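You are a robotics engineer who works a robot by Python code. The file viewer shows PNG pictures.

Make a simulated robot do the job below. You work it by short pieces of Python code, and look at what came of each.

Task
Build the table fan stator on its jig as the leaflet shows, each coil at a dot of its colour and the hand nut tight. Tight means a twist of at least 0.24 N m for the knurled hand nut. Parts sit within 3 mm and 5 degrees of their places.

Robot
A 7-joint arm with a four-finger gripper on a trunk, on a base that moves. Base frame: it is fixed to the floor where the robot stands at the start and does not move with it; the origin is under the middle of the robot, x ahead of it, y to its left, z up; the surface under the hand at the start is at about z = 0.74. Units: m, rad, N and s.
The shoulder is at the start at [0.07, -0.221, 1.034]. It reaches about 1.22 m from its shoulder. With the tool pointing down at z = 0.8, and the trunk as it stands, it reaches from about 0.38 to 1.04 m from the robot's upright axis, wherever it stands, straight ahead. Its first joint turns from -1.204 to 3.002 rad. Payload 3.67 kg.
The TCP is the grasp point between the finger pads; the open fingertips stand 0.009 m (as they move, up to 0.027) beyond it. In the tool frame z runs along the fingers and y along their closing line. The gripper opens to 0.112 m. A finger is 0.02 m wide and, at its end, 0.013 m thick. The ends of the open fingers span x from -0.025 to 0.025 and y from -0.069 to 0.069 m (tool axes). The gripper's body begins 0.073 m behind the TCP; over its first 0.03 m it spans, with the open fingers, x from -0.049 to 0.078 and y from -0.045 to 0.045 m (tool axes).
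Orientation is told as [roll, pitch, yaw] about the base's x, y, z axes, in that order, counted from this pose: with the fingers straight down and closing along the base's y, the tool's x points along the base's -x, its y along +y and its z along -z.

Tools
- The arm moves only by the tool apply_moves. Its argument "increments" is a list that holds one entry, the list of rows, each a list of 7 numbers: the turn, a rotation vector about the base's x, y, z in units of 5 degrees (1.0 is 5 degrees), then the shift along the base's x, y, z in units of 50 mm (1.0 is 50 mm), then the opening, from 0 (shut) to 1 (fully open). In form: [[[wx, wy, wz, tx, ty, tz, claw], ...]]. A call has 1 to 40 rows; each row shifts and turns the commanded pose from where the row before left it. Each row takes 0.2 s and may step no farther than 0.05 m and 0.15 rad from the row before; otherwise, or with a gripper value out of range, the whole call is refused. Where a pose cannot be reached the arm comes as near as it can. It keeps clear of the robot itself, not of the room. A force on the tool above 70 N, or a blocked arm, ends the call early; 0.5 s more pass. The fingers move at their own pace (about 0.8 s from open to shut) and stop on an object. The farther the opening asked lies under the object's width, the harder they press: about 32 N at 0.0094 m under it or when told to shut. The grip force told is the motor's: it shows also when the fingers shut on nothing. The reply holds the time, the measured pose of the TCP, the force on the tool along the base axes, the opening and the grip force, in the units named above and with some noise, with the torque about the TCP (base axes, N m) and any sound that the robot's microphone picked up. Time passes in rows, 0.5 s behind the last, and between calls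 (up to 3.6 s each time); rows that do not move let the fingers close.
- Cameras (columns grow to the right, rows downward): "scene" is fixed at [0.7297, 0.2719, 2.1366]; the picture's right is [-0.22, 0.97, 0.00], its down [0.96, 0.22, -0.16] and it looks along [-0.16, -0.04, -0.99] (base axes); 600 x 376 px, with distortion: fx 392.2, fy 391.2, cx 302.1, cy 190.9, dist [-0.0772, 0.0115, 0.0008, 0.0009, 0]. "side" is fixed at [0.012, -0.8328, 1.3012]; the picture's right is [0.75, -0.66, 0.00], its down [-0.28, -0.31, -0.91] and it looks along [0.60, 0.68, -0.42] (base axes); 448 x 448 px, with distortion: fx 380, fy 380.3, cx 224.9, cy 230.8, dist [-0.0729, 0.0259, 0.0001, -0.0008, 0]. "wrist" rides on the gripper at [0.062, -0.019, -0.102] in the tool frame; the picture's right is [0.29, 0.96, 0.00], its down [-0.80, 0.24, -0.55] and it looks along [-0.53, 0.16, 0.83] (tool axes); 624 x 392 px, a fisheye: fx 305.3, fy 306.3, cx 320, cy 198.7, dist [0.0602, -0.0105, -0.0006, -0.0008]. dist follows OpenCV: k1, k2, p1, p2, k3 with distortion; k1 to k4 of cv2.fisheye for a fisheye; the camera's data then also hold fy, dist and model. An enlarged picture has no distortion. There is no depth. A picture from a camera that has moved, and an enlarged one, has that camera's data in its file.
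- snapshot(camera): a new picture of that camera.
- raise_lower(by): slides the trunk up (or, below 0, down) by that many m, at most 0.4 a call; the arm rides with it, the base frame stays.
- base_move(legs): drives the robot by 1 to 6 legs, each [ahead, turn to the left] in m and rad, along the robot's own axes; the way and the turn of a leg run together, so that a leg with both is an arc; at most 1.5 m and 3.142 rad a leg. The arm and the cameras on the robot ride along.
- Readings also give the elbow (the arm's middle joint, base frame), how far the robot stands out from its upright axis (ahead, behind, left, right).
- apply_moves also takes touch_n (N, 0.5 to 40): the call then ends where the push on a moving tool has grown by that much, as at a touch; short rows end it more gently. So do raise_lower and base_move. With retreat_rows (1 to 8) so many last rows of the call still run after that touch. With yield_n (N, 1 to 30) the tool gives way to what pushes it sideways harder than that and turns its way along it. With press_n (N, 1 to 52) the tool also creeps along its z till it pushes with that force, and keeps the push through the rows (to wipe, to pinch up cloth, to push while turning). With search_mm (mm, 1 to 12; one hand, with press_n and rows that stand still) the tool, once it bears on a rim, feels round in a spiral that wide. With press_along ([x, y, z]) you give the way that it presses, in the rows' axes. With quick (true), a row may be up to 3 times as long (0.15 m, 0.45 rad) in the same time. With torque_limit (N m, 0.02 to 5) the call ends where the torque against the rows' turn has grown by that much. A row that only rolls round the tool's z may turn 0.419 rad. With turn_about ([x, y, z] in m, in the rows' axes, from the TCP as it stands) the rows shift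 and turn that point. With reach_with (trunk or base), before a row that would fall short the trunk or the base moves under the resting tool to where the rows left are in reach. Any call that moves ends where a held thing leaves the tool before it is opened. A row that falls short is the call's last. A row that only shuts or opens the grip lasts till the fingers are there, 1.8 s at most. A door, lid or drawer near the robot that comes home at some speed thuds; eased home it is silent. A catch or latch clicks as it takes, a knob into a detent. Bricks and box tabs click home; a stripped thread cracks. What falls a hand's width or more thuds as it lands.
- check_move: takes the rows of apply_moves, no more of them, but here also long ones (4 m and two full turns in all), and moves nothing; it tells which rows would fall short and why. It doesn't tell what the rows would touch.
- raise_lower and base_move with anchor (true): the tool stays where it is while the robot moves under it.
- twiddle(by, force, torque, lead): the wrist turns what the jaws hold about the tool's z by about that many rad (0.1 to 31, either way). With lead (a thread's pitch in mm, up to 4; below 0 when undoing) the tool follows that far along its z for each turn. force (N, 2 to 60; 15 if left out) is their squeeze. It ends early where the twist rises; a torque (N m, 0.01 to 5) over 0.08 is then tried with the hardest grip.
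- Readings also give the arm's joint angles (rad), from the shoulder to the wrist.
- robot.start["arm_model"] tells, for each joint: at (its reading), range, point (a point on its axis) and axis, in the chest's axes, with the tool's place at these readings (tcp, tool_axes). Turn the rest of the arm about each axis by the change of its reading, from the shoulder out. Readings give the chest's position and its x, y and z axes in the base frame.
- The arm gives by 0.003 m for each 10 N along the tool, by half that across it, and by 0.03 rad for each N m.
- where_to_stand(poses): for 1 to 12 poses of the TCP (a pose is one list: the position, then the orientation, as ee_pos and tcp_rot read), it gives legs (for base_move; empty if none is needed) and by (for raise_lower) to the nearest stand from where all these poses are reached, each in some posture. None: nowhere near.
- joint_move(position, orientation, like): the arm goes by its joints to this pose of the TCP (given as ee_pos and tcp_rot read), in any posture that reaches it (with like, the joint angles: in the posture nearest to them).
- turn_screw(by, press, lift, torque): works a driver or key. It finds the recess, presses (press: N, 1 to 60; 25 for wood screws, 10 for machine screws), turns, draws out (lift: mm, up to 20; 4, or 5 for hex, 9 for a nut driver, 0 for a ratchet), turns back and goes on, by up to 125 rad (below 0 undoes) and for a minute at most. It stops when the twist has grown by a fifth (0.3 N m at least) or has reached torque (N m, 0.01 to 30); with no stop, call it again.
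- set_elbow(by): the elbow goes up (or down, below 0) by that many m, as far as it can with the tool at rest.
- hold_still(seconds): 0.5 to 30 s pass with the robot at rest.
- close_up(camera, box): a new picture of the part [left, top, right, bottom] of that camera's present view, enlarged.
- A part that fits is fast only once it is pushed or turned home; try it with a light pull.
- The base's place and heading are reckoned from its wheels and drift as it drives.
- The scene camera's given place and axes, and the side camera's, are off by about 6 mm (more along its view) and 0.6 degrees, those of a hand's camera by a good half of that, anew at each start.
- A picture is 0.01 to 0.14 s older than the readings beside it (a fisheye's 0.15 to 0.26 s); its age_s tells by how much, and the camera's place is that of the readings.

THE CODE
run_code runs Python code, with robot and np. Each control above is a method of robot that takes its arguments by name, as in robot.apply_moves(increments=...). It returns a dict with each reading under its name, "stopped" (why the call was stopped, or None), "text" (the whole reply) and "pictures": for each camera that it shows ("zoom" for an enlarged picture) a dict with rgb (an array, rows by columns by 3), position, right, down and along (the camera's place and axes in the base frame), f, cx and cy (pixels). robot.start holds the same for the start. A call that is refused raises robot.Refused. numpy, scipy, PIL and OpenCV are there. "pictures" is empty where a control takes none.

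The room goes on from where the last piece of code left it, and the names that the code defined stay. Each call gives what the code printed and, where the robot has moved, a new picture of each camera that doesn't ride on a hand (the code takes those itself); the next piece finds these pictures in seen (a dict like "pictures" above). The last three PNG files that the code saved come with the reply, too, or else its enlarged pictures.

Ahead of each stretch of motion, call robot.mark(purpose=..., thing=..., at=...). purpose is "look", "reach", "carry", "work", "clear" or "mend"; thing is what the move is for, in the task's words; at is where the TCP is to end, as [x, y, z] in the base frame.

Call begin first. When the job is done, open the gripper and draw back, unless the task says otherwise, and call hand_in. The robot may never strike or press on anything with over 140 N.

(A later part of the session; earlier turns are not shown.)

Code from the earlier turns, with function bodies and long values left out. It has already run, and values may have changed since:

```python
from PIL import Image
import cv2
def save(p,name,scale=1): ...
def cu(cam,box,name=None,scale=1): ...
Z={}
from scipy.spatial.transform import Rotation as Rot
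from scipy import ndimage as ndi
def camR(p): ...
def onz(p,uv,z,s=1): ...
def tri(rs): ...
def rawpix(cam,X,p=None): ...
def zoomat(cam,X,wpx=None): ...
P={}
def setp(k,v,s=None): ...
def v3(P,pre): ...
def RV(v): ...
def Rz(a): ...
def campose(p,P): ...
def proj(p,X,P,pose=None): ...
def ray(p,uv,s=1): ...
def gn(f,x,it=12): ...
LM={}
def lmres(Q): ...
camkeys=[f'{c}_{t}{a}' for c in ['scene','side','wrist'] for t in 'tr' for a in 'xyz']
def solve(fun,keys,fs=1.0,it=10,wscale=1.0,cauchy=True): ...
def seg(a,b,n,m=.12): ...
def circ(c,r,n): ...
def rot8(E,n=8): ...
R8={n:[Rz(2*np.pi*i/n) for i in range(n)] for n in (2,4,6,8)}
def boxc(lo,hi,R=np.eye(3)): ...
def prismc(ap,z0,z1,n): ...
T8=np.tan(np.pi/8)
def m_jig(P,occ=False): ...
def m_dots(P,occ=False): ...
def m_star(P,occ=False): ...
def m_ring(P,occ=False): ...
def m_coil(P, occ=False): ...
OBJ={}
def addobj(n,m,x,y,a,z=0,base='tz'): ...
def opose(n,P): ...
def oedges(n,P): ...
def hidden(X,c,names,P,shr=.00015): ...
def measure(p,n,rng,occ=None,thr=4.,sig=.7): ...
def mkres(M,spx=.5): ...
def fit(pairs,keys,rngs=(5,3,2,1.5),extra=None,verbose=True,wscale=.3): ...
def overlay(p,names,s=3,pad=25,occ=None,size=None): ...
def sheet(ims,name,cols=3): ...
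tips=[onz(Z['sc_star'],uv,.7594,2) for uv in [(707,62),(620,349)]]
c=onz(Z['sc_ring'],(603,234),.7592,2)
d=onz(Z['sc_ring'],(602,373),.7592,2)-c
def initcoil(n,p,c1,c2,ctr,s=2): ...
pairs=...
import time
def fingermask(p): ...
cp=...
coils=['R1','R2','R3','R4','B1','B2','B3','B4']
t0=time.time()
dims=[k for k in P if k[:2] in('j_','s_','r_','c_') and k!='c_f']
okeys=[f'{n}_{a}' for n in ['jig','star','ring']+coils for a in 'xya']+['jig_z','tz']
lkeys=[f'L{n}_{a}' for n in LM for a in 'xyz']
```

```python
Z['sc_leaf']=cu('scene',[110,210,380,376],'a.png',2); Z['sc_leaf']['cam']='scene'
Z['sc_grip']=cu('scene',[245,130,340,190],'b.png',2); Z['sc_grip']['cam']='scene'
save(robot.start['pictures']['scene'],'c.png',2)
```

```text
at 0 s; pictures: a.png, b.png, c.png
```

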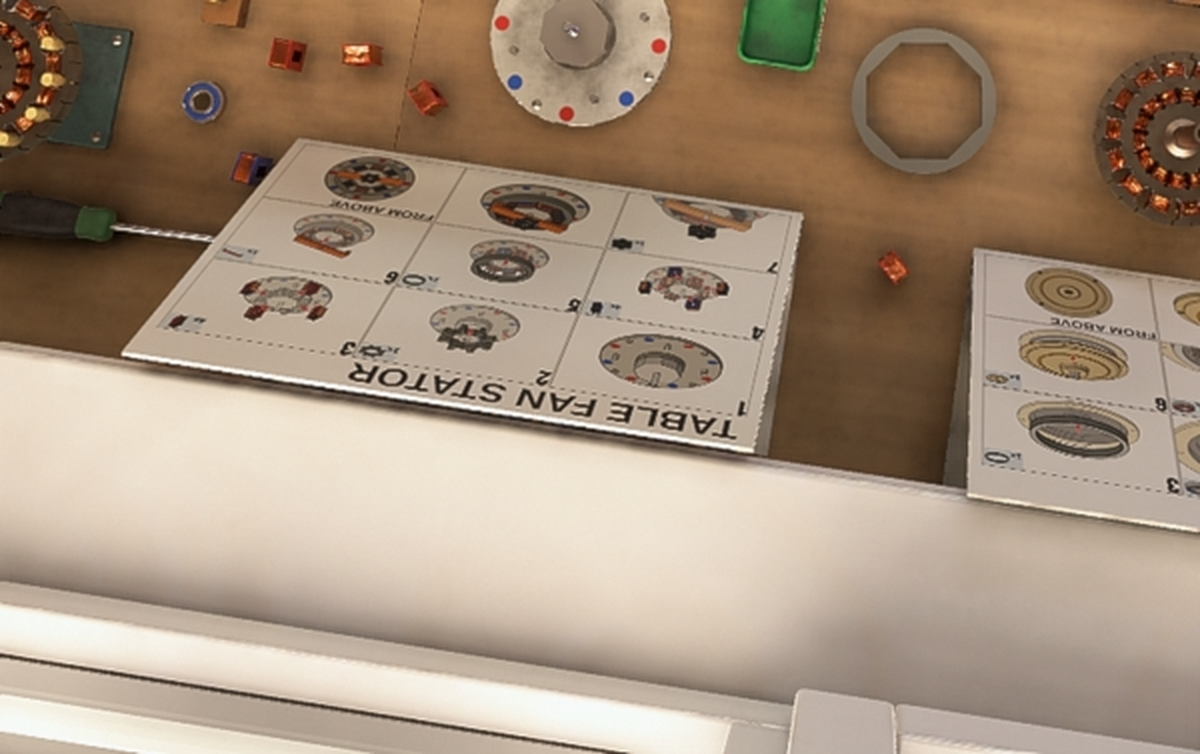

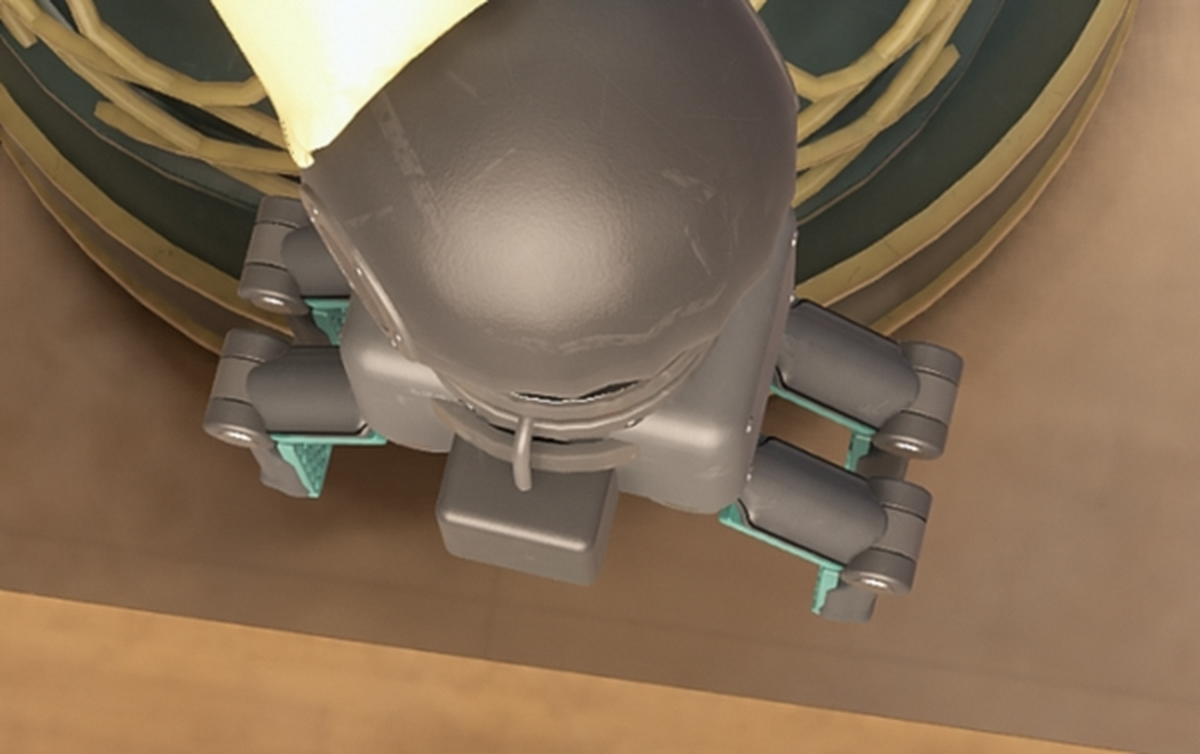

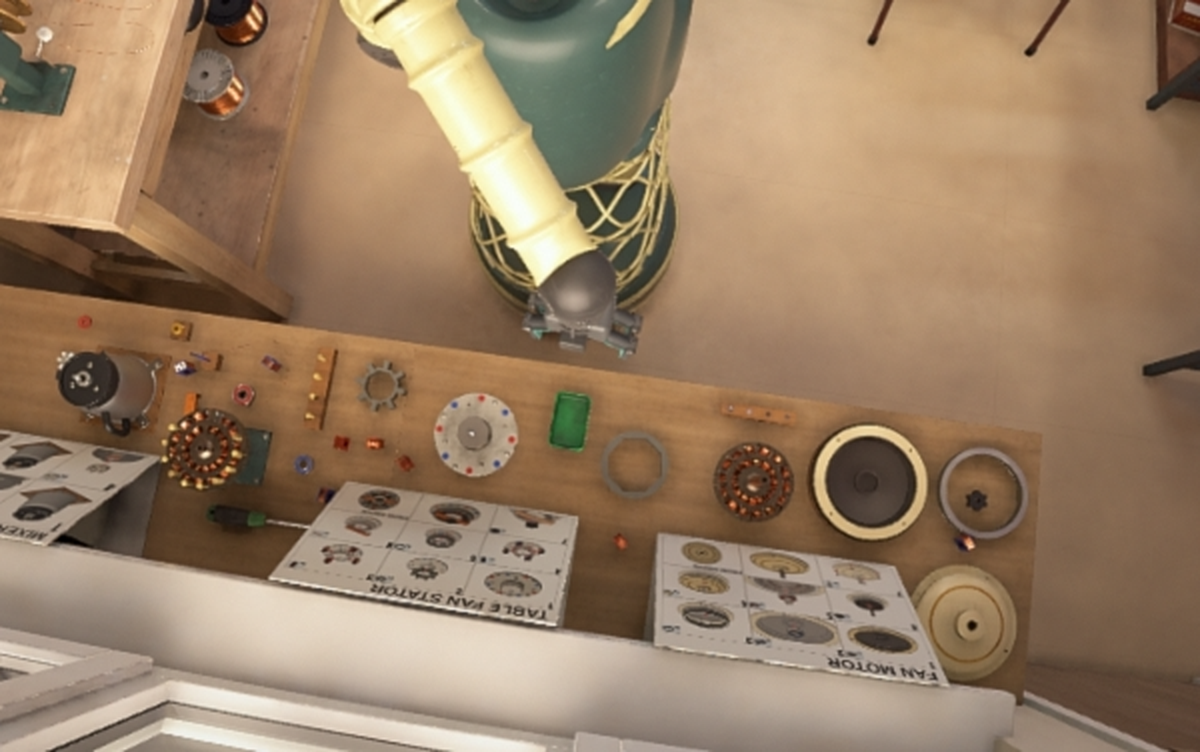

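```python
def T2(a,ua,b,ub): return tri([ray(Z[a],ua,2),ray(Z[b],ub,2.4)])
for n,ua,ub in [('leaf1 BR',(299,138),(830,847)),('leaf1 BL',(803,213),(403,675)),('leaf1 TR',(122,353),(991,419)),('leaf1 TL',(755,449),(531,322)),('leaf2 BR',(974,249),(300,622)),('leaf2 TR',(967,494),(418,295))]:
    print(n,T2('sc_leaf',ua,'side_leaf',ub))
for n,ua,ub in [('stand hub',(682,429),(453,219)),('jar stud',(275,210),(976,503)),('peg',(594,363),(541,273)),('peg2',(568,411),(579,258)),('peg10',(793,393),(321,200)),('leaf3',(560,454),(733,580)),('plate',(591,146),(625,820)),('stand base',(910,378),(279,484)),('strip peg',(1022,329),(116,394)),('bar c',(641,260),(561,652)),('bar c2',(671,260),(523,634)),('jar riv',(325,172),(933,606)),('block',(744,140),(379,682)),('bearing',(816,264),(336,578)),('bearing2',(1005,475),(211,386))]:
    print(n,T2('sc_obs',ua,'side_obs',ub))
for uv in [(573,440),(700,557),(827,420),(715,305)]: print('stand rim',onz(Z['sc_obs'],uv,.865,2))
for uv in [(222,215),(305,300),(388,215),(305,132)]: print('jar rim',onz(Z['sc_obs'],uv,.895,2))
for uv in [(381,452),(506,501),(746,114),(630,76),(572,275)]: print('bar',onz(Z['side_B3'],uv,P['tz']+.020,2.4))
print('gripper')
tcp=np.array([.5064,.1807,1.0941]); 
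for uv in [(322,907),(397,899),(432,893),(506,884)]:
    o,d=ray(Z['side_grip'],uv,2.4); X=o+d*(tcp[1]+.056-o[1])/d[1]; print(X-tcp)
for uv,x in [((533,772),-.027),((271,703),-.027),((429,588),-.031),((322,566),-.031)]:
    o,d=ray(Z['side_grip'],uv,2.4); X=o+d*(tcp[0]+x-o[0])/d[0]; print('pivot',X-tcp)
for uv in [(215,420),(138,415),(190,493),(240,20),(592,20),(293,185),(578,185)]:
    o,d=ray(Z['side_grip'],uv,2.4); c=tcp+(np.array([-.07,-.02,0]) if uv[1]>400 else 0); X=o+d*((c-o)[:2]@d[:2])/(d[:2]@d[:2]); print('cam/wrist',uv,X-tcp)
for uv in [(440,505),(590,548),(740,500),(345,360),(930,540),(205,420)]: print('top',onz(Z['sc_grip'],uv,tcp[2]+(.11 if 300<uv[0]<800 else .036),2)-tcp)
print(robot.where_to_stand(poses=[[.5636,.9007,.77,0,0,0],[.644,.888,.79,0,0,0]]))
print(robot.where_to_stand(poses=[[.5636,.9007,.77,0,0,0],[.644,.888,.79,0,0,0],[.656,.005,.8,0,0,0]]))
print(robot.where_to_stand(poses=[[.5636,.9007,.77,0,0,0],[.644,.888,.79,0,0,0],[.656,.005,.8,0,0,0],[.72,-.54,.78,0,0,0],[.824,-.223,.78,0,0,0]]))
```

```text
leaf1 BR (array([ 0.7917, -0.1965,  0.7518]), [0.24, 0.24])
leaf1 BL (array([0.7543, 0.2188, 0.7484]), [0.13, 0.13])
leaf1 TR (array([ 0.9411, -0.1837,  1.0062]), [1.31, 1.31])
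leaf1 TL (array([0.9036, 0.2336, 1.0059]), [0.26, 0.26])
leaf2 BR (array([0.7499, 0.3601, 0.7526]), [0.05, 0.05])
leaf2 TR (array([0.8978, 0.3739, 1.0069]), [1.15, 1.15])
stand hub (array([ 0.7935, -0.4024,  0.8936]), [0.33, 0.33])
jar stud (array([ 0.7322, -0.6582,  0.8916]), [0.32, 0.32])
peg (array([ 0.7712, -0.4598,  0.8948]), [0.52, 0.52])
peg2 (array([ 0.7984, -0.464 ,  0.8951]), [0.49, 0.49])
peg10 (array([ 0.7614, -0.3501,  0.8948]), [0.0, 0.0])
leaf3 (array([ 0.8324, -0.5476,  0.7474]), [0.06, 0.06])
plate (array([ 0.6499, -0.5917,  0.7455]), [0.57, 0.57])
stand base (array([ 0.7403, -0.3583,  0.7462]), [0.4, 0.4])
strip peg (array([ 0.6969, -0.286 ,  0.7834]), [0.02, 0.02])
bar c (array([ 0.7092, -0.5295,  0.7601]), [0.94, 0.94])
bar c2 (array([ 0.7056, -0.5123,  0.7612]), [0.04, 0.04])
jar riv (array([ 0.7051, -0.661 ,  0.8606]), [0.06, 0.06])
block (array([ 0.6263, -0.4912,  0.7648]), [0.82, 0.82])
bearing (array([ 0.6871, -0.4298,  0.7544]), [0.45, 0.45])
bearing2 (array([ 0.782 , -0.2825,  0.7529]), [0.15, 0.15])
stand rim [ 0.8148 -0.4743  0.865 ]
stand rim [ 0.859  -0.3865  0.865 ]
stand rim [ 0.7719 -0.3421  0.865 ]
stand rim [ 0.7257 -0.4219  0.865 ]
jar rim [ 0.7413 -0.6825  0.895 ]
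jar rim [ 0.7749 -0.6226  0.895 ]
jar rim [ 0.7203 -0.5945  0.895 ]
jar rim [ 0.6873 -0.6542  0.895 ]
bar [ 0.707  -0.5113  0.7617]
bar [ 0.7103 -0.5287  0.7617]
bar [ 0.8241 -0.5043  0.7617]
bar [ 0.8202 -0.4872  0.7617]
bar [ 0.7659 -0.5077  0.7617]
gripper
[-0.0287  0.056  -0.0079]
[-0.0087  0.056  -0.0085]
[ 0.0009  0.056  -0.0082]
[ 0.0213  0.056  -0.0085]
pivot [-0.027  -0.0647  0.0402]
pivot [-0.027   0.0739  0.0397]
pivot [-0.031  -0.0311  0.0777]
pivot [-0.031   0.0247  0.0774]
cam/wrist (215, 420) [-0.0711 -0.0195  0.1157]
cam/wrist (138, 415) [-0.0858 -0.0135  0.1172]
cam/wrist (190, 493) [-0.0779 -0.0167  0.1005]
cam/wrist (240, 20) [-0.0373  0.0165  0.1962]
cam/wrist (592, 20) [ 0.0318 -0.0168  0.1961]
cam/wrist (293, 185) [-0.0309  0.0139  0.1618]
cam/wrist (578, 185) [ 0.0258 -0.0134  0.1611]
top [ 0.0388 -0.0195  0.11  ]
top [0.0404 0.0111 0.11  ]
top [0.0242 0.0375 0.11  ]
top [ 0.0148 -0.0448  0.11  ]
top [0.0075 0.0747 0.036 ]
top [ 0.0179 -0.0809  0.036 ]
{'stopped': None, 'text': 'legs: [[0.0, 0.927], [0.375, 0.0], [0.0, -0.403]]\nby: 0.0', 'legs': [[0.0, 0.927], [0.375, 0.0], [0.0, -0.403]], 'by': 0.0, 'pictures': {}}
{'stopped': None, 'text': 'legs: [[0.0, 1.374], [0.3824, 0.0], [0.0, -0.85]]\nby: 0.0', 'legs': [[0.0, 1.374], [0.3824, 0.0], [0.0, -0.85]], 'by': 0.0, 'pictures': {}}
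{'stopped': None, 'text': 'legs: [[0.0, 1.25], [0.2372, 0.0], [0.0, -0.202]]\nby: 0.0', 'legs': [[0.0, 1.25], [0.2372, 0.0], [0.0, -0.202]], 'by': 0.0, 'pictures': {}}
at 0 s; pictures: scene, side
```

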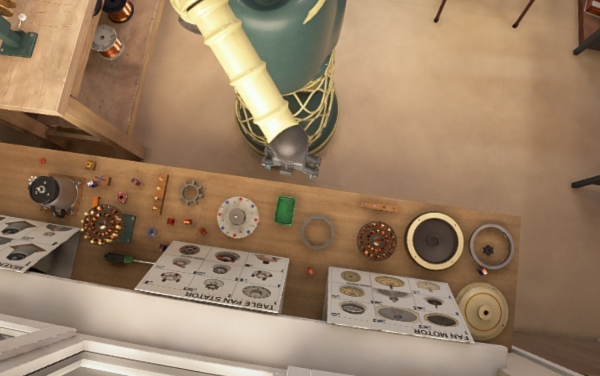

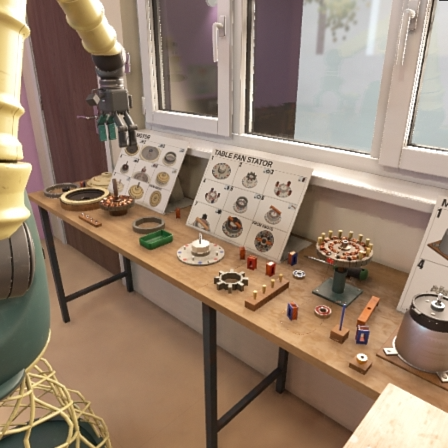

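```python
R0=np.diag([-1.,1,-1])
def Rtool(rpy): return Rot.from_euler('xyz',rpy).as_matrix()@R0
def Ryaw(psi,pitch=0.,roll=0.): return Rtool([roll,pitch,psi])
def rpy(R): return Rot.from_matrix(R@R0.T).as_euler('xyz')
def rvec(R): return Rot.from_matrix(R).as_rotvec()
def tipz(w): return -.0775+np.sqrt(.0556**2-(w/2-.015)**2)+.049
_R=Rtool([.0003,.002,0]); MROT=_R.T@camR(Z['w0']); MPOS=_R.T@(Z['w0']['position']-np.array(robot.start['ee_pos']))
print(MROT.T,MPOS)
def boxpts(lo,hi,d=.005):
    ax=[np.linspace(a,b,max(2,int(abs(b-a)/d)+2)) for a,b in zip(lo,hi)]
    G=np.stack(np.meshgrid(*ax,indexing='ij'),-1); m=np.ones(G.shape[:3],bool); m[1:-1,1:-1,1:-1]=False
    return G[m]
_body=np.vstack([boxpts([-.031,-.045,-.15],[.031,.045,-.073],.008),boxpts([-.049,-.018,-.125],[-.03,.018,-.085],.008),boxpts([.048,-.04,-.137],[.088,-.001,-.092],.008)]+[circ([0,0,-z],r,20)[:,:3] for z,r in[(.16,.035),(.18,.04),(.2,.046),(.22,.048),(.24,.046),(.26,.035)]])
def handpts(w):
    t=tipz(w); k=t-.049; o=[_body]
    for sx in (1,-1):
        for sy in (1,-1):
            f=np.vstack([boxpts([.005,w/2,k],[.025,w/2+.013,t],.004),boxpts([.005,w/2,k],[.025,w/2+.018,t-.015],.005),boxpts([.003,w/2+.004,k-.008],[.027,w/2+.022,k+.008])]+[boxpts([.005,y-.009,z-.004],[.025,y+.009,z+.004],.01) for y,z in zip(np.linspace(.028,w/2+.013,6),np.linspace(-.0775,k,6))])
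            o.append(f*[sx,sy,1])
    return np.vstack(o)
def sd_box(c,h,R):
    c=np.array(c);h=np.array(h)
    def f(X):
        q=np.abs((X-c)@R)-h; return np.linalg.norm(q.clip(0),axis=1)+np.minimum(q.max(1),0)
    return f
def sd_cyl(x,y,r,z0,z1,ri=None):
    def f(X):
        d=np.hypot(X[:,0]-x,X[:,1]-y); a=d-r if ri is None else np.abs(d-(r+ri)/2)-(r-ri)/2
        q=np.c_[a,np.abs(X[:,2]-(z0+z1)/2)-(z1-z0)/2]; return np.linalg.norm(q.clip(0),axis=1)+np.minimum(q.max(1),0)
    return f
TA=.0897; RT=Rz(TA); TZ=P['tz']
def leaflet(b0,b1):
    b0=np.array(b0);b1=np.array(b1); up=RT@np.array([.15,0,.257]); ey=RT[:,1]; ez=up/np.linalg.norm(up); ex=np.cross(ey,ez)
    return sd_box((b0+b1)/2+up/2+ex*.003,[.003,np.linalg.norm(b1-b0)/2,np.linalg.norm(up)/2+.005],np.c_[ex,ey,ez])
OBS={'table':sd_box([.76,-.1,TZ-.02],[.225,1.15,.02],RT),'leaf1':leaflet([.7917,-.1965,.75],[.7543,.2188,.75]),'leaf2':leaflet([.7499,.3601,.75],[.712,.778,.75]),'leaf3':leaflet([.8324,-.5476,.748],[.87,-.966,.748]),
 'sill':sd_box([1.08,0,.96],[.15,1.2,.03],RT),'window':sd_box([1.15,0,1.4],[.1,1.2,.6],RT),
 'disc':sd_cyl(.7935,-.4024,.072,.848,.897),'post':sd_cyl(.7935,-.4024,.022,.74,.86),'sbase':sd_box([.7935,-.4024,.745],[.05,.05,.005],RT),
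 'jar':sd_cyl(.7322,-.6582,.066,.74,.82),'jar2':sd_cyl(.7322,-.6582,.058,.74,.872),'jar3':sd_cyl(.7322,-.6582,.015,.74,.895),'jarh':sd_box([.80,-.637,.80],[.035,.015,.05],Rz(.3)),'jplate':sd_box([.7322,-.6582,.748],[.076,.076,.012],RT),
 'needle':sd_cyl(.6425,-.5055,.003,.74,.84),'block':sd_box([.6425,-.5055,.753],[.016,.016,.012],RT),'ynut':sd_box([.599,-.585,.753],[.018,.018,.014],RT),
 'brg1':sd_cyl(.687,-.43,.02,.74,.755),'brg2':sd_cyl(.782,-.2825,.018,.74,.753),'strip':sd_box([.642,-.291,.751],[.078,.016,.01],RT),'pegs':sd_box([.642,-.291,.77],[.061,.005,.014],RT),
 'tray':sd_box([.598,.169,.753],[.05,.032,.012],RT),'stator2':sd_cyl(.63,.515,.072,.74,.79),'shaft2':sd_cyl(.63,.515,.01,.74,.875),'bowl':sd_cyl(.58,.71,.105,.74,.78),'gring':sd_cyl(.551,.909,.075,.74,.761,.063),'cover':sd_cyl(.78,.925,.098,.74,.785)}
FREE=set(coils+['star','ring','bar'])
def obstacles(skip=()):
    O=dict(OBS); jx,jy=P['jig_x'],P['jig_y']; z=P['tz']+P['jig_z']
    O['plate']=sd_cyl(jx,jy,.076,.74,z); O['stud']=sd_cyl(jx,jy,.004,.74,z+.065); O['core']=sd_cyl(jx,jy,.03 if 'star' in FREE else .048,.74,z+(.031 if 'star' in FREE else .041))
    for n in FREE:
        if n in coils: O[n]=sd_box([P[n+'_x'],P[n+'_y'],P['tz']+.019],[.0075,.012,.019],Rz(P[n+'_a']))
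        elif n=='bar': O[n]=sd_box([.7659,-.5077,P['tz']+.01],[.059,.009,.01],Rz(.21))
        else: O[n]=sd_cyl(P[n+'_x'],P[n+'_y'],.047 if n=='star' else .059,.74,P['tz']+.02)
    return {k:v for k,v in O.items() if k not in skip}
def clear(poses,skip=(),held=None,top=4):
    O=obstacles(skip); best={}
    for i,(p,R,w) in enumerate(poses):
        H=handpts(w); H=H if held is None else np.vstack([H,held]); X=H@R.T+p
        for k,f in O.items():
            if f(np.array([p]))[0]>.35: continue
            d=f(X).min()
            if d<best.get(k,(9,))[0]: best[k]=(d,i)
    return [(k,round(d*1e3,1),i) for k,(d,i) in sorted(best.items(),key=lambda t:t[1][0])[:top]]
# commanded state: x,y,z,roll,pitch,yaw(unwrapped),opening
C=np.array([.5064,.1807,1.0941,0,0,0,.112]); LAST=robot.start; LOG=[]
def wp(p=None,yaw=None,w=None,pitch=None,roll=None,base=None):
    q=(C if base is None else base).copy()
    if p is not None: q[:3]=p
    for i,v in ((3,roll),(4,pitch),(5,yaw),(6,w)):
        if v is not None: q[i]=v
    return q
def path(W,v=.04,wr=.14,rnd=.04,start=None,ramp=2.5):
    Q=np.array([C if start is None else start]+list(W)); K=v/wr
    def dist(a,b): return max(np.linalg.norm(a[:3]-b[:3]),K*np.linalg.norm(a[3:6]-b[3:6]),1e-7)
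    D=[Q[0]]
    for i in range(1,len(Q)-1):
        a=Q[i]+(Q[i-1]-Q[i])*min(.5,rnd/dist(Q[i-1],Q[i])); b=Q[i]+(Q[i+1]-Q[i])*min(.5,rnd/dist(Q[i+1],Q[i]))
        D+=[(1-t)**2*a+2*t*(1-t)*Q[i]+t*t*b for t in np.linspace(0,1,15)]
    D=np.array(D+[Q[-1]]); s=np.r_[0,np.cumsum([dist(a,b) for a,b in zip(D,D[1:])])]
    for n in range(1,200):
        k=np.arange(n)+.5; pr=np.minimum(1,np.minimum(k,n-k)/ramp)
        if pr.sum()*v>=s[-1]: break
    u=np.cumsum(pr)/pr.sum()*s[-1]
    return np.stack([np.interp(u,s,D[:,j]) for j in range(7)],1)
def torows(Q,start=None):
    a=C if start is None else start; rows=[]
    for q in Q:
        rows.append([float(x) for x in np.r_[rvec(Rtool(q[3:6])@Rtool(a[3:6]).T)/np.radians(5),(q[:3]-a[:3])/.05,np.clip(q[6]/.112,0,1)]]); a=q
    return rows
def poses(Q): return [(q[:3],Rtool(q[3:6]),q[6]) for q in Q]
def brief(r):
    e=np.r_[np.array(r['ee_pos'])-C[:3],rvec(Rtool(r['tcp_rot'])@Rtool(C[3:6]).T)]*1e3
    print('t',r['t'],'pos',r['ee_pos'],'rot',r['tcp_rot'],'err',e.round(1),'F',r['wrist_force'],'T',r['ft_torque'],'w',r['grip_width'],r['grasp_force'],'q',r['joint angles'],'STOP:'+str(r['stopped']) if r['stopped'] else '')
    ex={k:v for k,v in r.items() if k not in robot.start}
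    if ex: print('  ',ex)
def run(Q,show=True,**kw):
    global C,LAST
    for i in range(0,len(Q),40):
        r=robot.apply_moves(increments=[torows(Q[i:i+40])],**kw); C=np.array(Q[i:i+40][-1]); LAST=r
        LOG.append((C.copy(),{k:v for k,v in r.items() if k!='pictures'}))
        if r['stopped']: break
    if show: brief(r)
    return r
def mark(purpose,thing,at): robot.mark(purpose=purpose,thing=thing,at=[round(float(x),4) for x in at[:3]])
psi=P['star_a']-np.pi/8
Q=path([wp([P['star_x'],P['star_y'],.88],psi,.106),wp([P['star_x'],P['star_y'],.805],psi,.106)],rnd=.08)
print(len(Q),clear(poses(Q)),robot.check_move(increments=[torows(Q)])['text'])
print(clear(poses([wp([P['star_x'],P['star_y'],.763],psi,.104)]),skip=['star']))
```

```text
[[ 0.2885  0.9575  0.    ]
 [-0.7965  0.24   -0.5549]
 [-0.5313  0.1601  0.8319]] [ 0.0625 -0.0192 -0.1016]
15 [('star', np.float64(31.8), 14), ('pegs', np.float64(36.2), 14), ('strip', np.float64(40.0), 14), ('R2', np.float64(48.6), 14)] every row is in reach
[('table', np.float64(8.3), 0), ('strip', np.float64(21.0), 0), ('pegs', np.float64(28.0), 0), ('R2', np.float64(46.2), 0)]
at 0 s; pictures: scene, side
```

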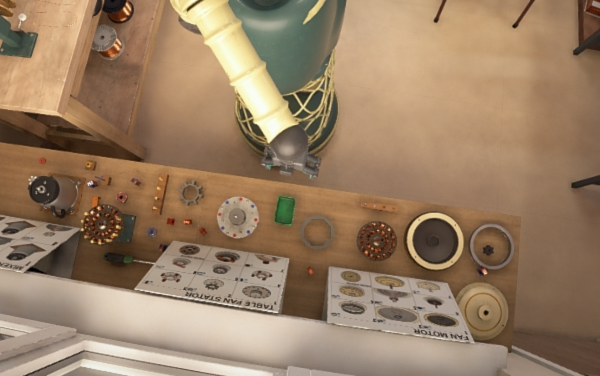

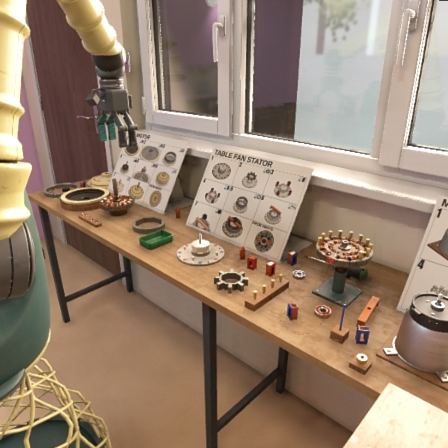

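```python
NP=[0]; STAND=[None]; WP={}
def wshot(X,wpx=150):
    p=zoomat('wrist',X,wpx); key=LAST['t']
    if key not in WP:
        NP[0]+=1; WP[key]=f'p{NP[0]}'
        for a in 'xyz': setp(f'{WP[key]}_t{a}',0,.0002); setp(f'{WP[key]}_r{a}',0,.0015)
    p['pid']=WP[key]; p['tcp']=np.array(LAST['ee_pos']); p['Rt']=Rtool(LAST['tcp_rot']); p['C']=C.copy(); p['w']=LAST['grip_width']; p['stand']=STAND[0]; fingermask(p)
    return p
def pkeys(*ps): return [f'{q}_{t}{a}' for q in dict.fromkeys(p['pid'] for p in ps if 'pid' in p) for t in 'tr' for a in 'xyz']
for k in ['w0_jig','w0_ring','w0_left']:
    Z[k].update(pid='p0',tcp=np.array(robot.start['ee_pos']),Rt=_R,w=.112,C=C.copy())
for a in 'xyz': setp(f'p0_t{a}',0,.0002); setp(f'p0_r{a}',0,.0015)
mark('reach','star core',[P['star_x'],P['star_y'],.764])
r=run(Q); print(r['text'])
w=robot.snapshot(camera='wrist')['pictures']['wrist']; save(w,'a.png',2)
Rt=Rtool(r['tcp_rot']); print((Rt.T@camR(w)).T,Rt.T@(w['position']-np.array(r['ee_pos'])))
Z['w1_star']=wshot([P['star_x'],P['star_y'],.755],210)
Z['s1']=zoomat('side',C[:3]+[0,0,-.01],80)
sheet([overlay(Z['w1_star'],['star'],size=900)],'b.png'); save(Z['s1'],'c.png',2.4)
```

```text
t 3.5 pos [0.6123, -0.1848, 0.8043] rot [-0.004, 0.0, -0.408] err [-0.2 -1.5 -0.7 -3.7  1.6  5.6] F [-0.6, -1.0, 0.2] T [-0.02, -0.02, -0.01] w 0.1064 0.1 q [2.532, 0.188, 0.208, 2.143, -0.604, -0.497, 1.023] 
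   {"joints allow a turn about the tool's z of": [2.618, -4.538]}
t: 3.5
ee_pos: [0.6123, -0.1848, 0.8043]
tcp_rot: [-0.004, 0.0, -0.408]
wrist_force: [-0.6, -1.0, 0.2]
ft_torque: [-0.02, -0.02, -0.01]
grip_width: 0.1064
grasp_force: 0.1
joint angles: [2.532, 0.188, 0.208, 2.143, -0.604, -0.497, 1.023]
elbow: [0.391, -0.3098, 1.433]
joints allow a turn about the tool's z of: [2.618, -4.538]
trunk travel left (down, up): [-0.482, 0.358]
robot x, y, heading: [-0.0001, 0.0021, 0.001]
stands out: [0.683, 0.28, 0.3, 0.386]
chest position: [0.0005, -0.0014, 1.0345]
chest axes: [[1.0, -0.0001, -0.0001], [0.0001, 1.0, 0.0003], [0.0001, -0.0003, 1.0]]
[[ 0.286   0.9582  0.0002]
 [-0.7979  0.2383 -0.5538]
 [-0.5307  0.1582  0.8327]] [ 0.0622 -0.0183 -0.1024]
at 4 s; pictures: scene, side, a.png, b.png, c.png
```

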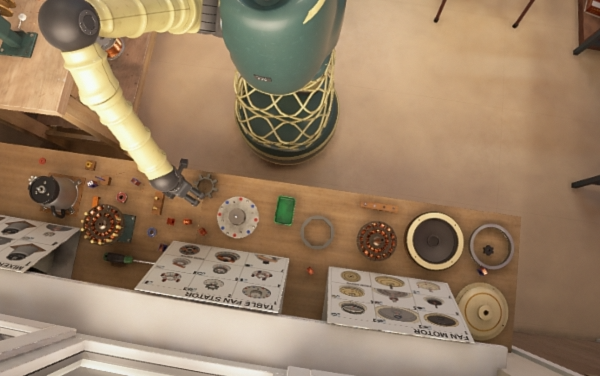

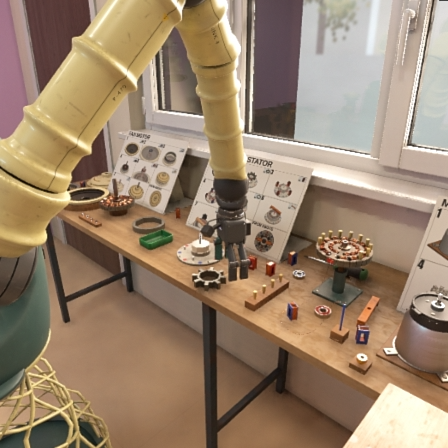

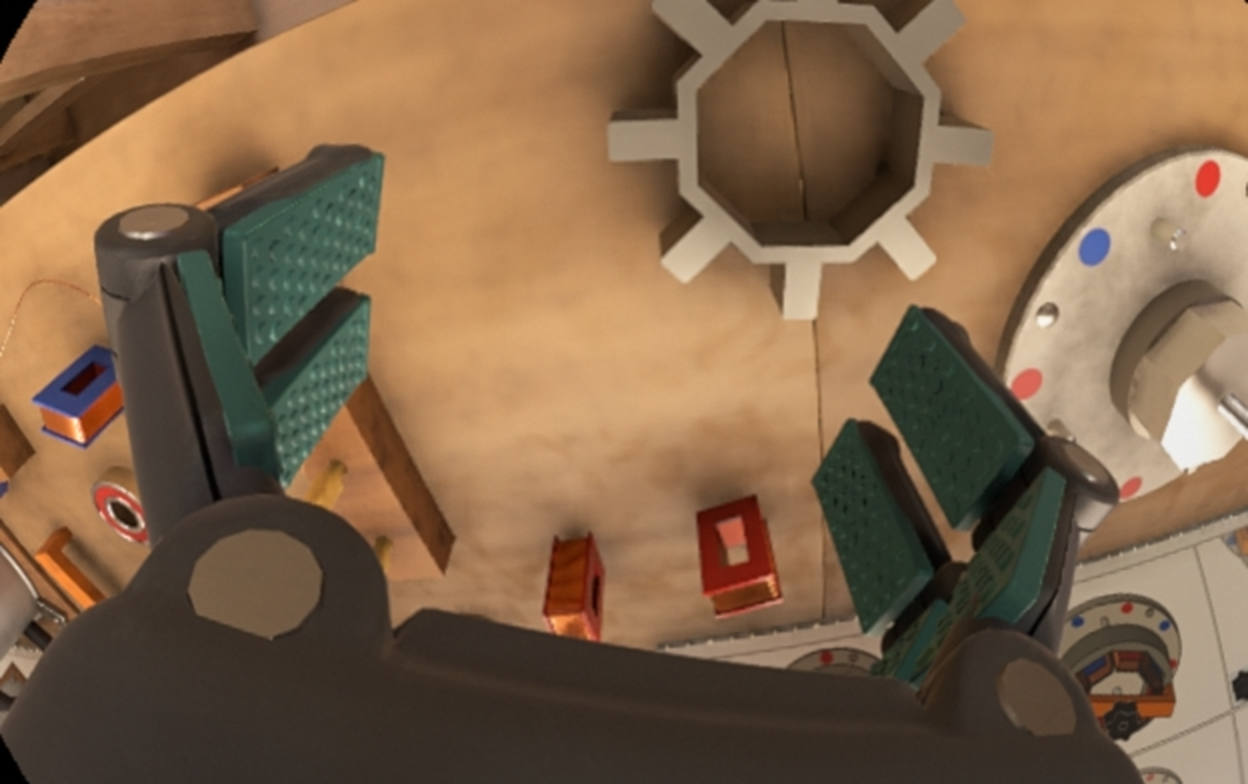

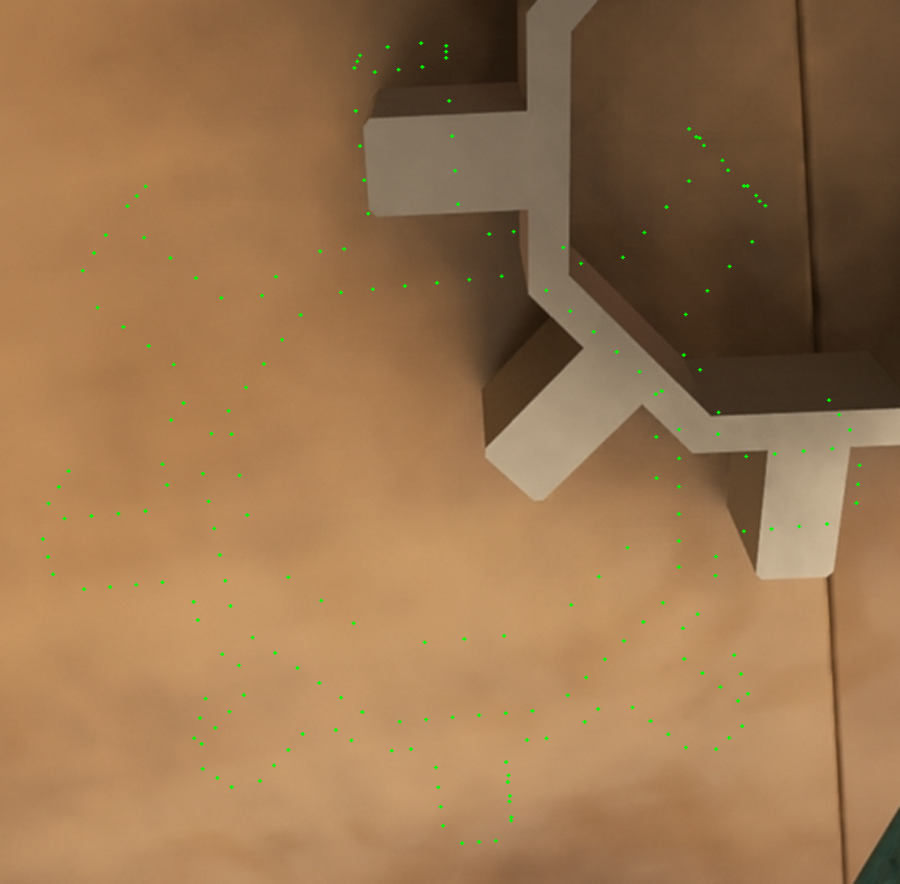

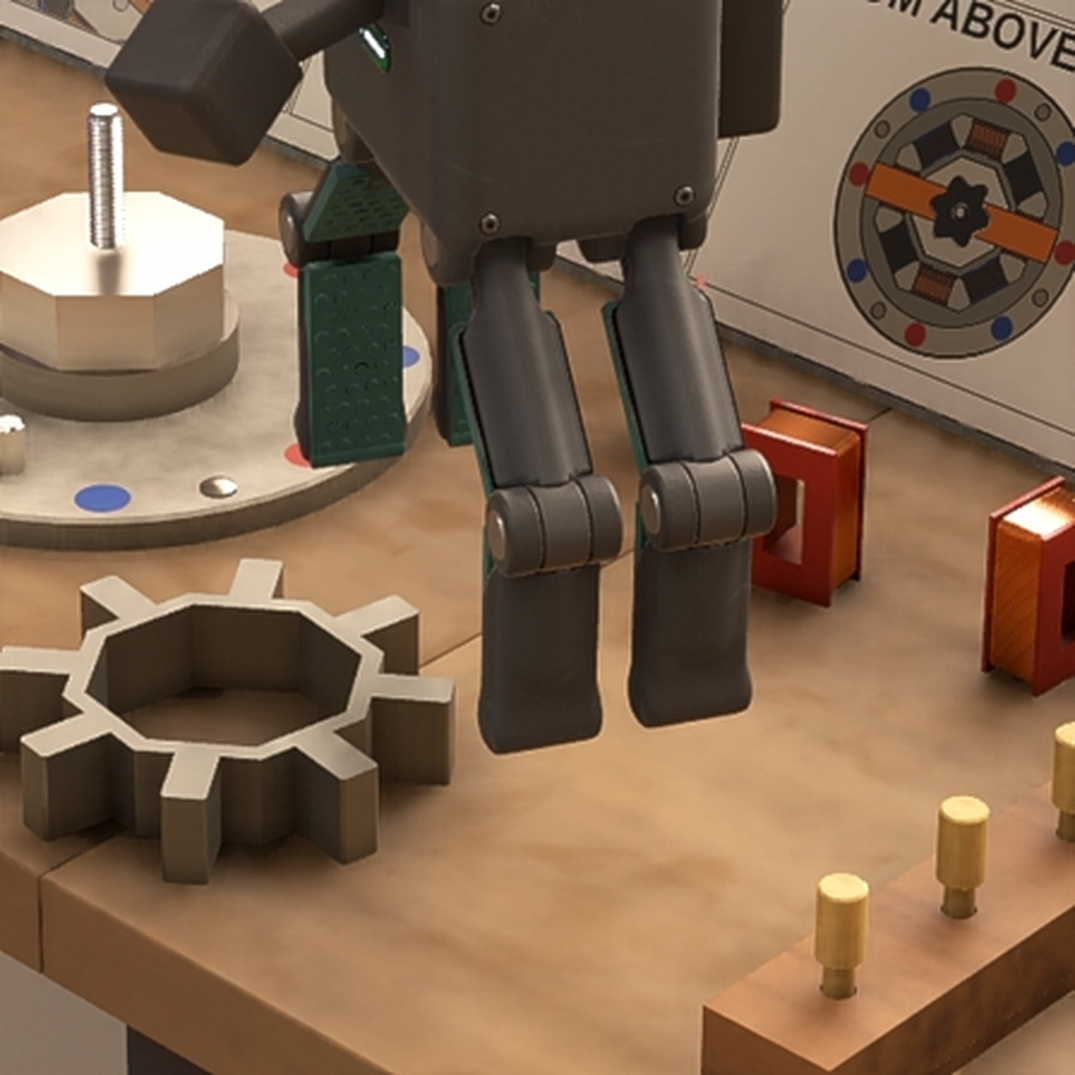

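```python
old=(P['star_x'],P['star_y'],P['star_a'])
addobj('star0',m_star,*old); pairs=[(p,'star0' if n=='star' else n) for p,n in pairs]
a=onz(Z['s1'],(261,559),P['tz']+.02,2.4); b=onz(Z['s1'],(185,798),P['tz']+.02,2.4); c=(a+b)/2; d=a-b
print(c,np.linalg.norm(d),np.arctan2(d[1],d[0])-np.pi/4)
addobj('star',m_star,c[0],c[1],np.arctan2(d[1],d[0])-np.pi/4)
Z['s1b']=zoomat('side',c+[0,0,0]); Z['sc1']=zoomat('scene',c); Z['w1_star']=wshot(c,190)
fit([(Z['s1b'],'star'),(Z['sc1'],'star')],['star_x','star_y','star_a'])
Z['w1_R']=wshot([.72,-.19,.755],150); Z['w1_jig']=wshot([.64,-.03,.755],150)
sheet([overlay(Z[k],['star'],size=450) for k in ['s1b','sc1','w1_star']]+[overlay(Z['w1_R'],['R2','R3'],size=450),overlay(Z['w1_jig'],['jig'],size=450)],'a.png')
d=np.abs(seen['scene']['rgb'].astype(int)-robot.start['pictures']['scene']['rgb']).max(2)
Image.fromarray((d*4).clip(0,255).astype(np.uint8)).resize((1200,752)).save('b.png')
```

```text
[ 0.5751 -0.1354  0.7617] 0.09398799376643809 -0.06777524111393851
n 289 med px 0.12 star_x=575.00±0.04 star_y=-135.37±0.05 star_a=-75.95±1.33
at 4 s; pictures: a.png, b.png
```

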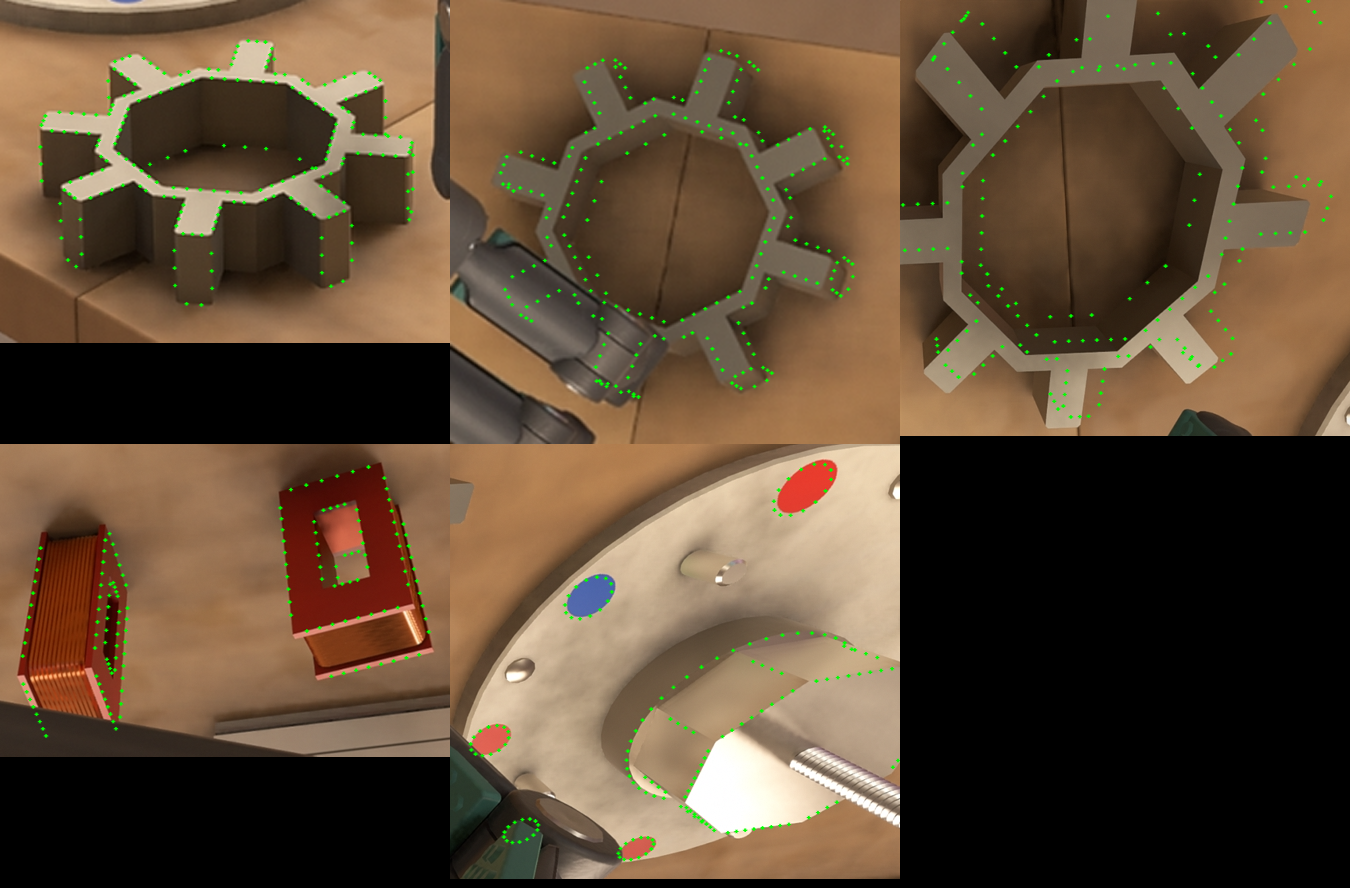

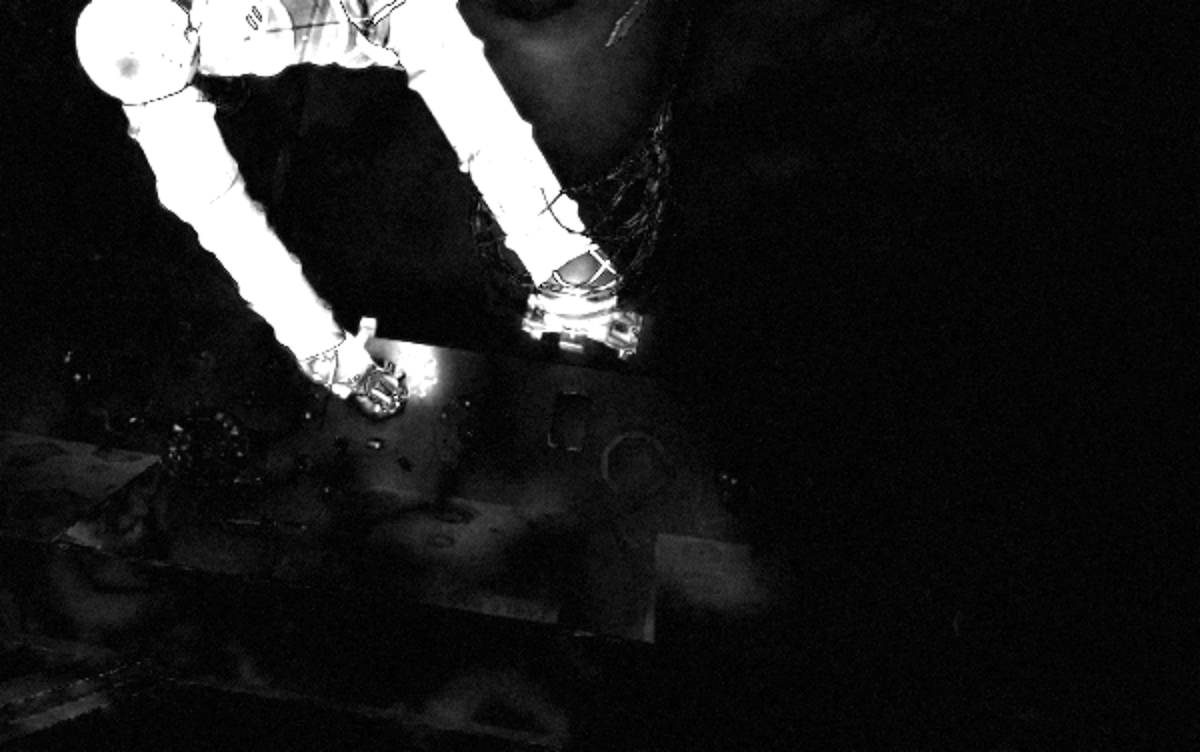

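```python
c=np.array([P['star_x'],P['star_y'],.76])
print([Z[k]['age_s'] for k in ['s1b','sc1','w1_star']])
r=robot.hold_still(seconds=.5); LAST=r; brief(r)
Z['s2']=zoomat('side',c); Z['sc2']=zoomat('scene',c); Z['w2_star']=wshot(c,200)
fit([(Z['s2'],'star')],['star_x','star_y','star_a'],rngs=(8,5,3,2))
sheet([overlay(Z[k],['star'],size=450) for k in ['s2','sc2','w2_star']],'a.png')
w=Z['w2_star'];Rt=Rtool(r['tcp_rot']); print((Rt.T@camR(w)).T,Rt.T@(w['position']-np.array(r['ee_pos'])))
print(w['position'],Z['w1_star']['position'],rvec(camR(w)@camR(Z['w1_star']).T))
```

```text
[0.076, 0.096, 0.165]
t 4.2 pos [0.6123, -0.1846, 0.8044] rot [-0.004, 0.0, -0.408] err [-0.2 -1.3 -0.6 -3.7  1.6  5.6] F [-0.8, 0.8, 0.0] T [-0.01, -0.02, 0.01] w 0.1064 0.1 q [2.532, 0.188, 0.208, 2.143, -0.604, -0.497, 1.023] 
   {'mean force': [0.02, -0.13, -0.3]}
n 59 med px 0.44 star_x=575.88±0.14 star_y=-136.12±0.15 star_a=-78.59±3.55
[[ 0.2861  0.9582  0.0002]
 [-0.7978  0.2383 -0.5538]
 [-0.5307  0.1582  0.8327]] [ 0.0621 -0.0183 -0.1023]
[ 0.5482 -0.1764  0.9068] [ 0.5481 -0.1765  0.9068] [-0.      0.      0.0001]
at 4 s; pictures: scene, side, a.png
```

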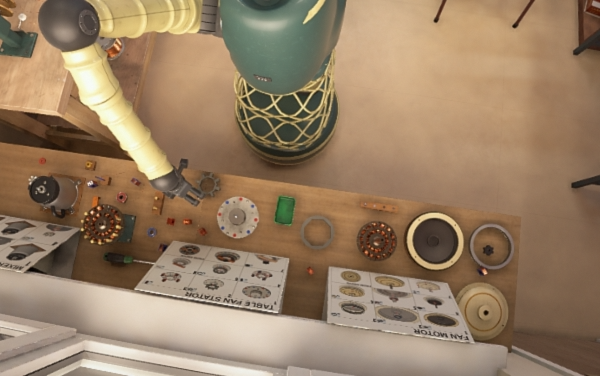

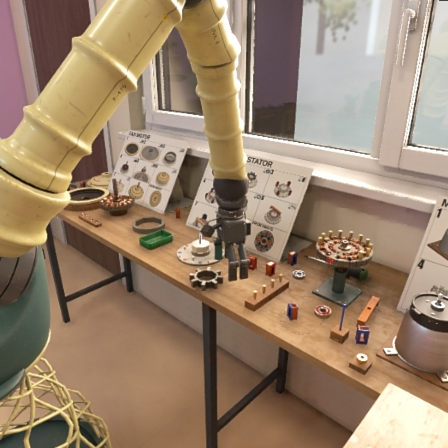

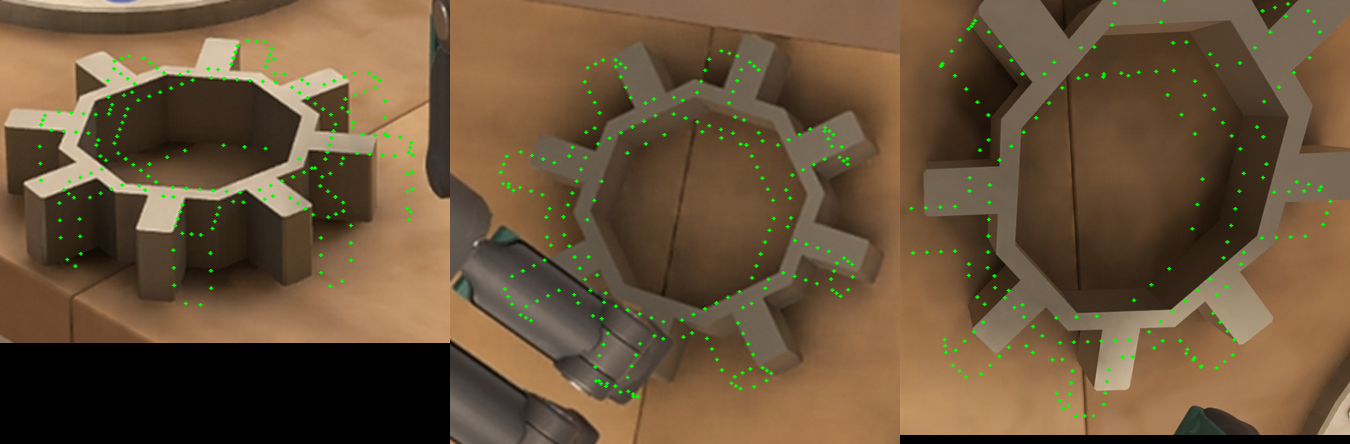

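```python
for k in ['s2','sc2','w2_star']:
    if k=='s2': P.update(star_x=.570,star_y=-.129,star_a=-.083)
    fit([(Z[k],'star')],['star_x','star_y','star_a'],rngs=(8,5,3,2))
c=np.array([P['star_x'],P['star_y'],.76])
Z['s3']=zoomat('side',c); Z['sc3']=zoomat('scene',c); Z['w3_star']=wshot(c,200)
for k in ['s3','sc3','w3_star']: fit([(Z[k],'star')],['star_x','star_y','star_a'],rngs=(8,5,3,2))
sheet([overlay(Z[k],['star'],size=450) for k in ['s3','sc3','w3_star']],'a.png')
```

```text
n 216 med px 0.09 star_x=570.00±0.05 star_y=-129.24±0.06 star_a=-81.30±1.45
n 204 med px 0.1 star_x=570.13±0.05 star_y=-129.36±0.05 star_a=-81.17±1.50
n 167 med px 0.4 star_x=569.21±0.02 star_y=-129.37±0.02 star_a=-82.65±0.54
n 213 med px 0.09 star_x=569.99±0.05 star_y=-129.23±0.06 star_a=-81.30±1.43
n 199 med px 0.08 star_x=570.01±0.05 star_y=-129.24±0.05 star_a=-81.72±1.52
n 168 med px 0.33 star_x=569.19±0.02 star_y=-129.39±0.02 star_a=-82.68±0.54
at 4 s; pictures: a.png
```

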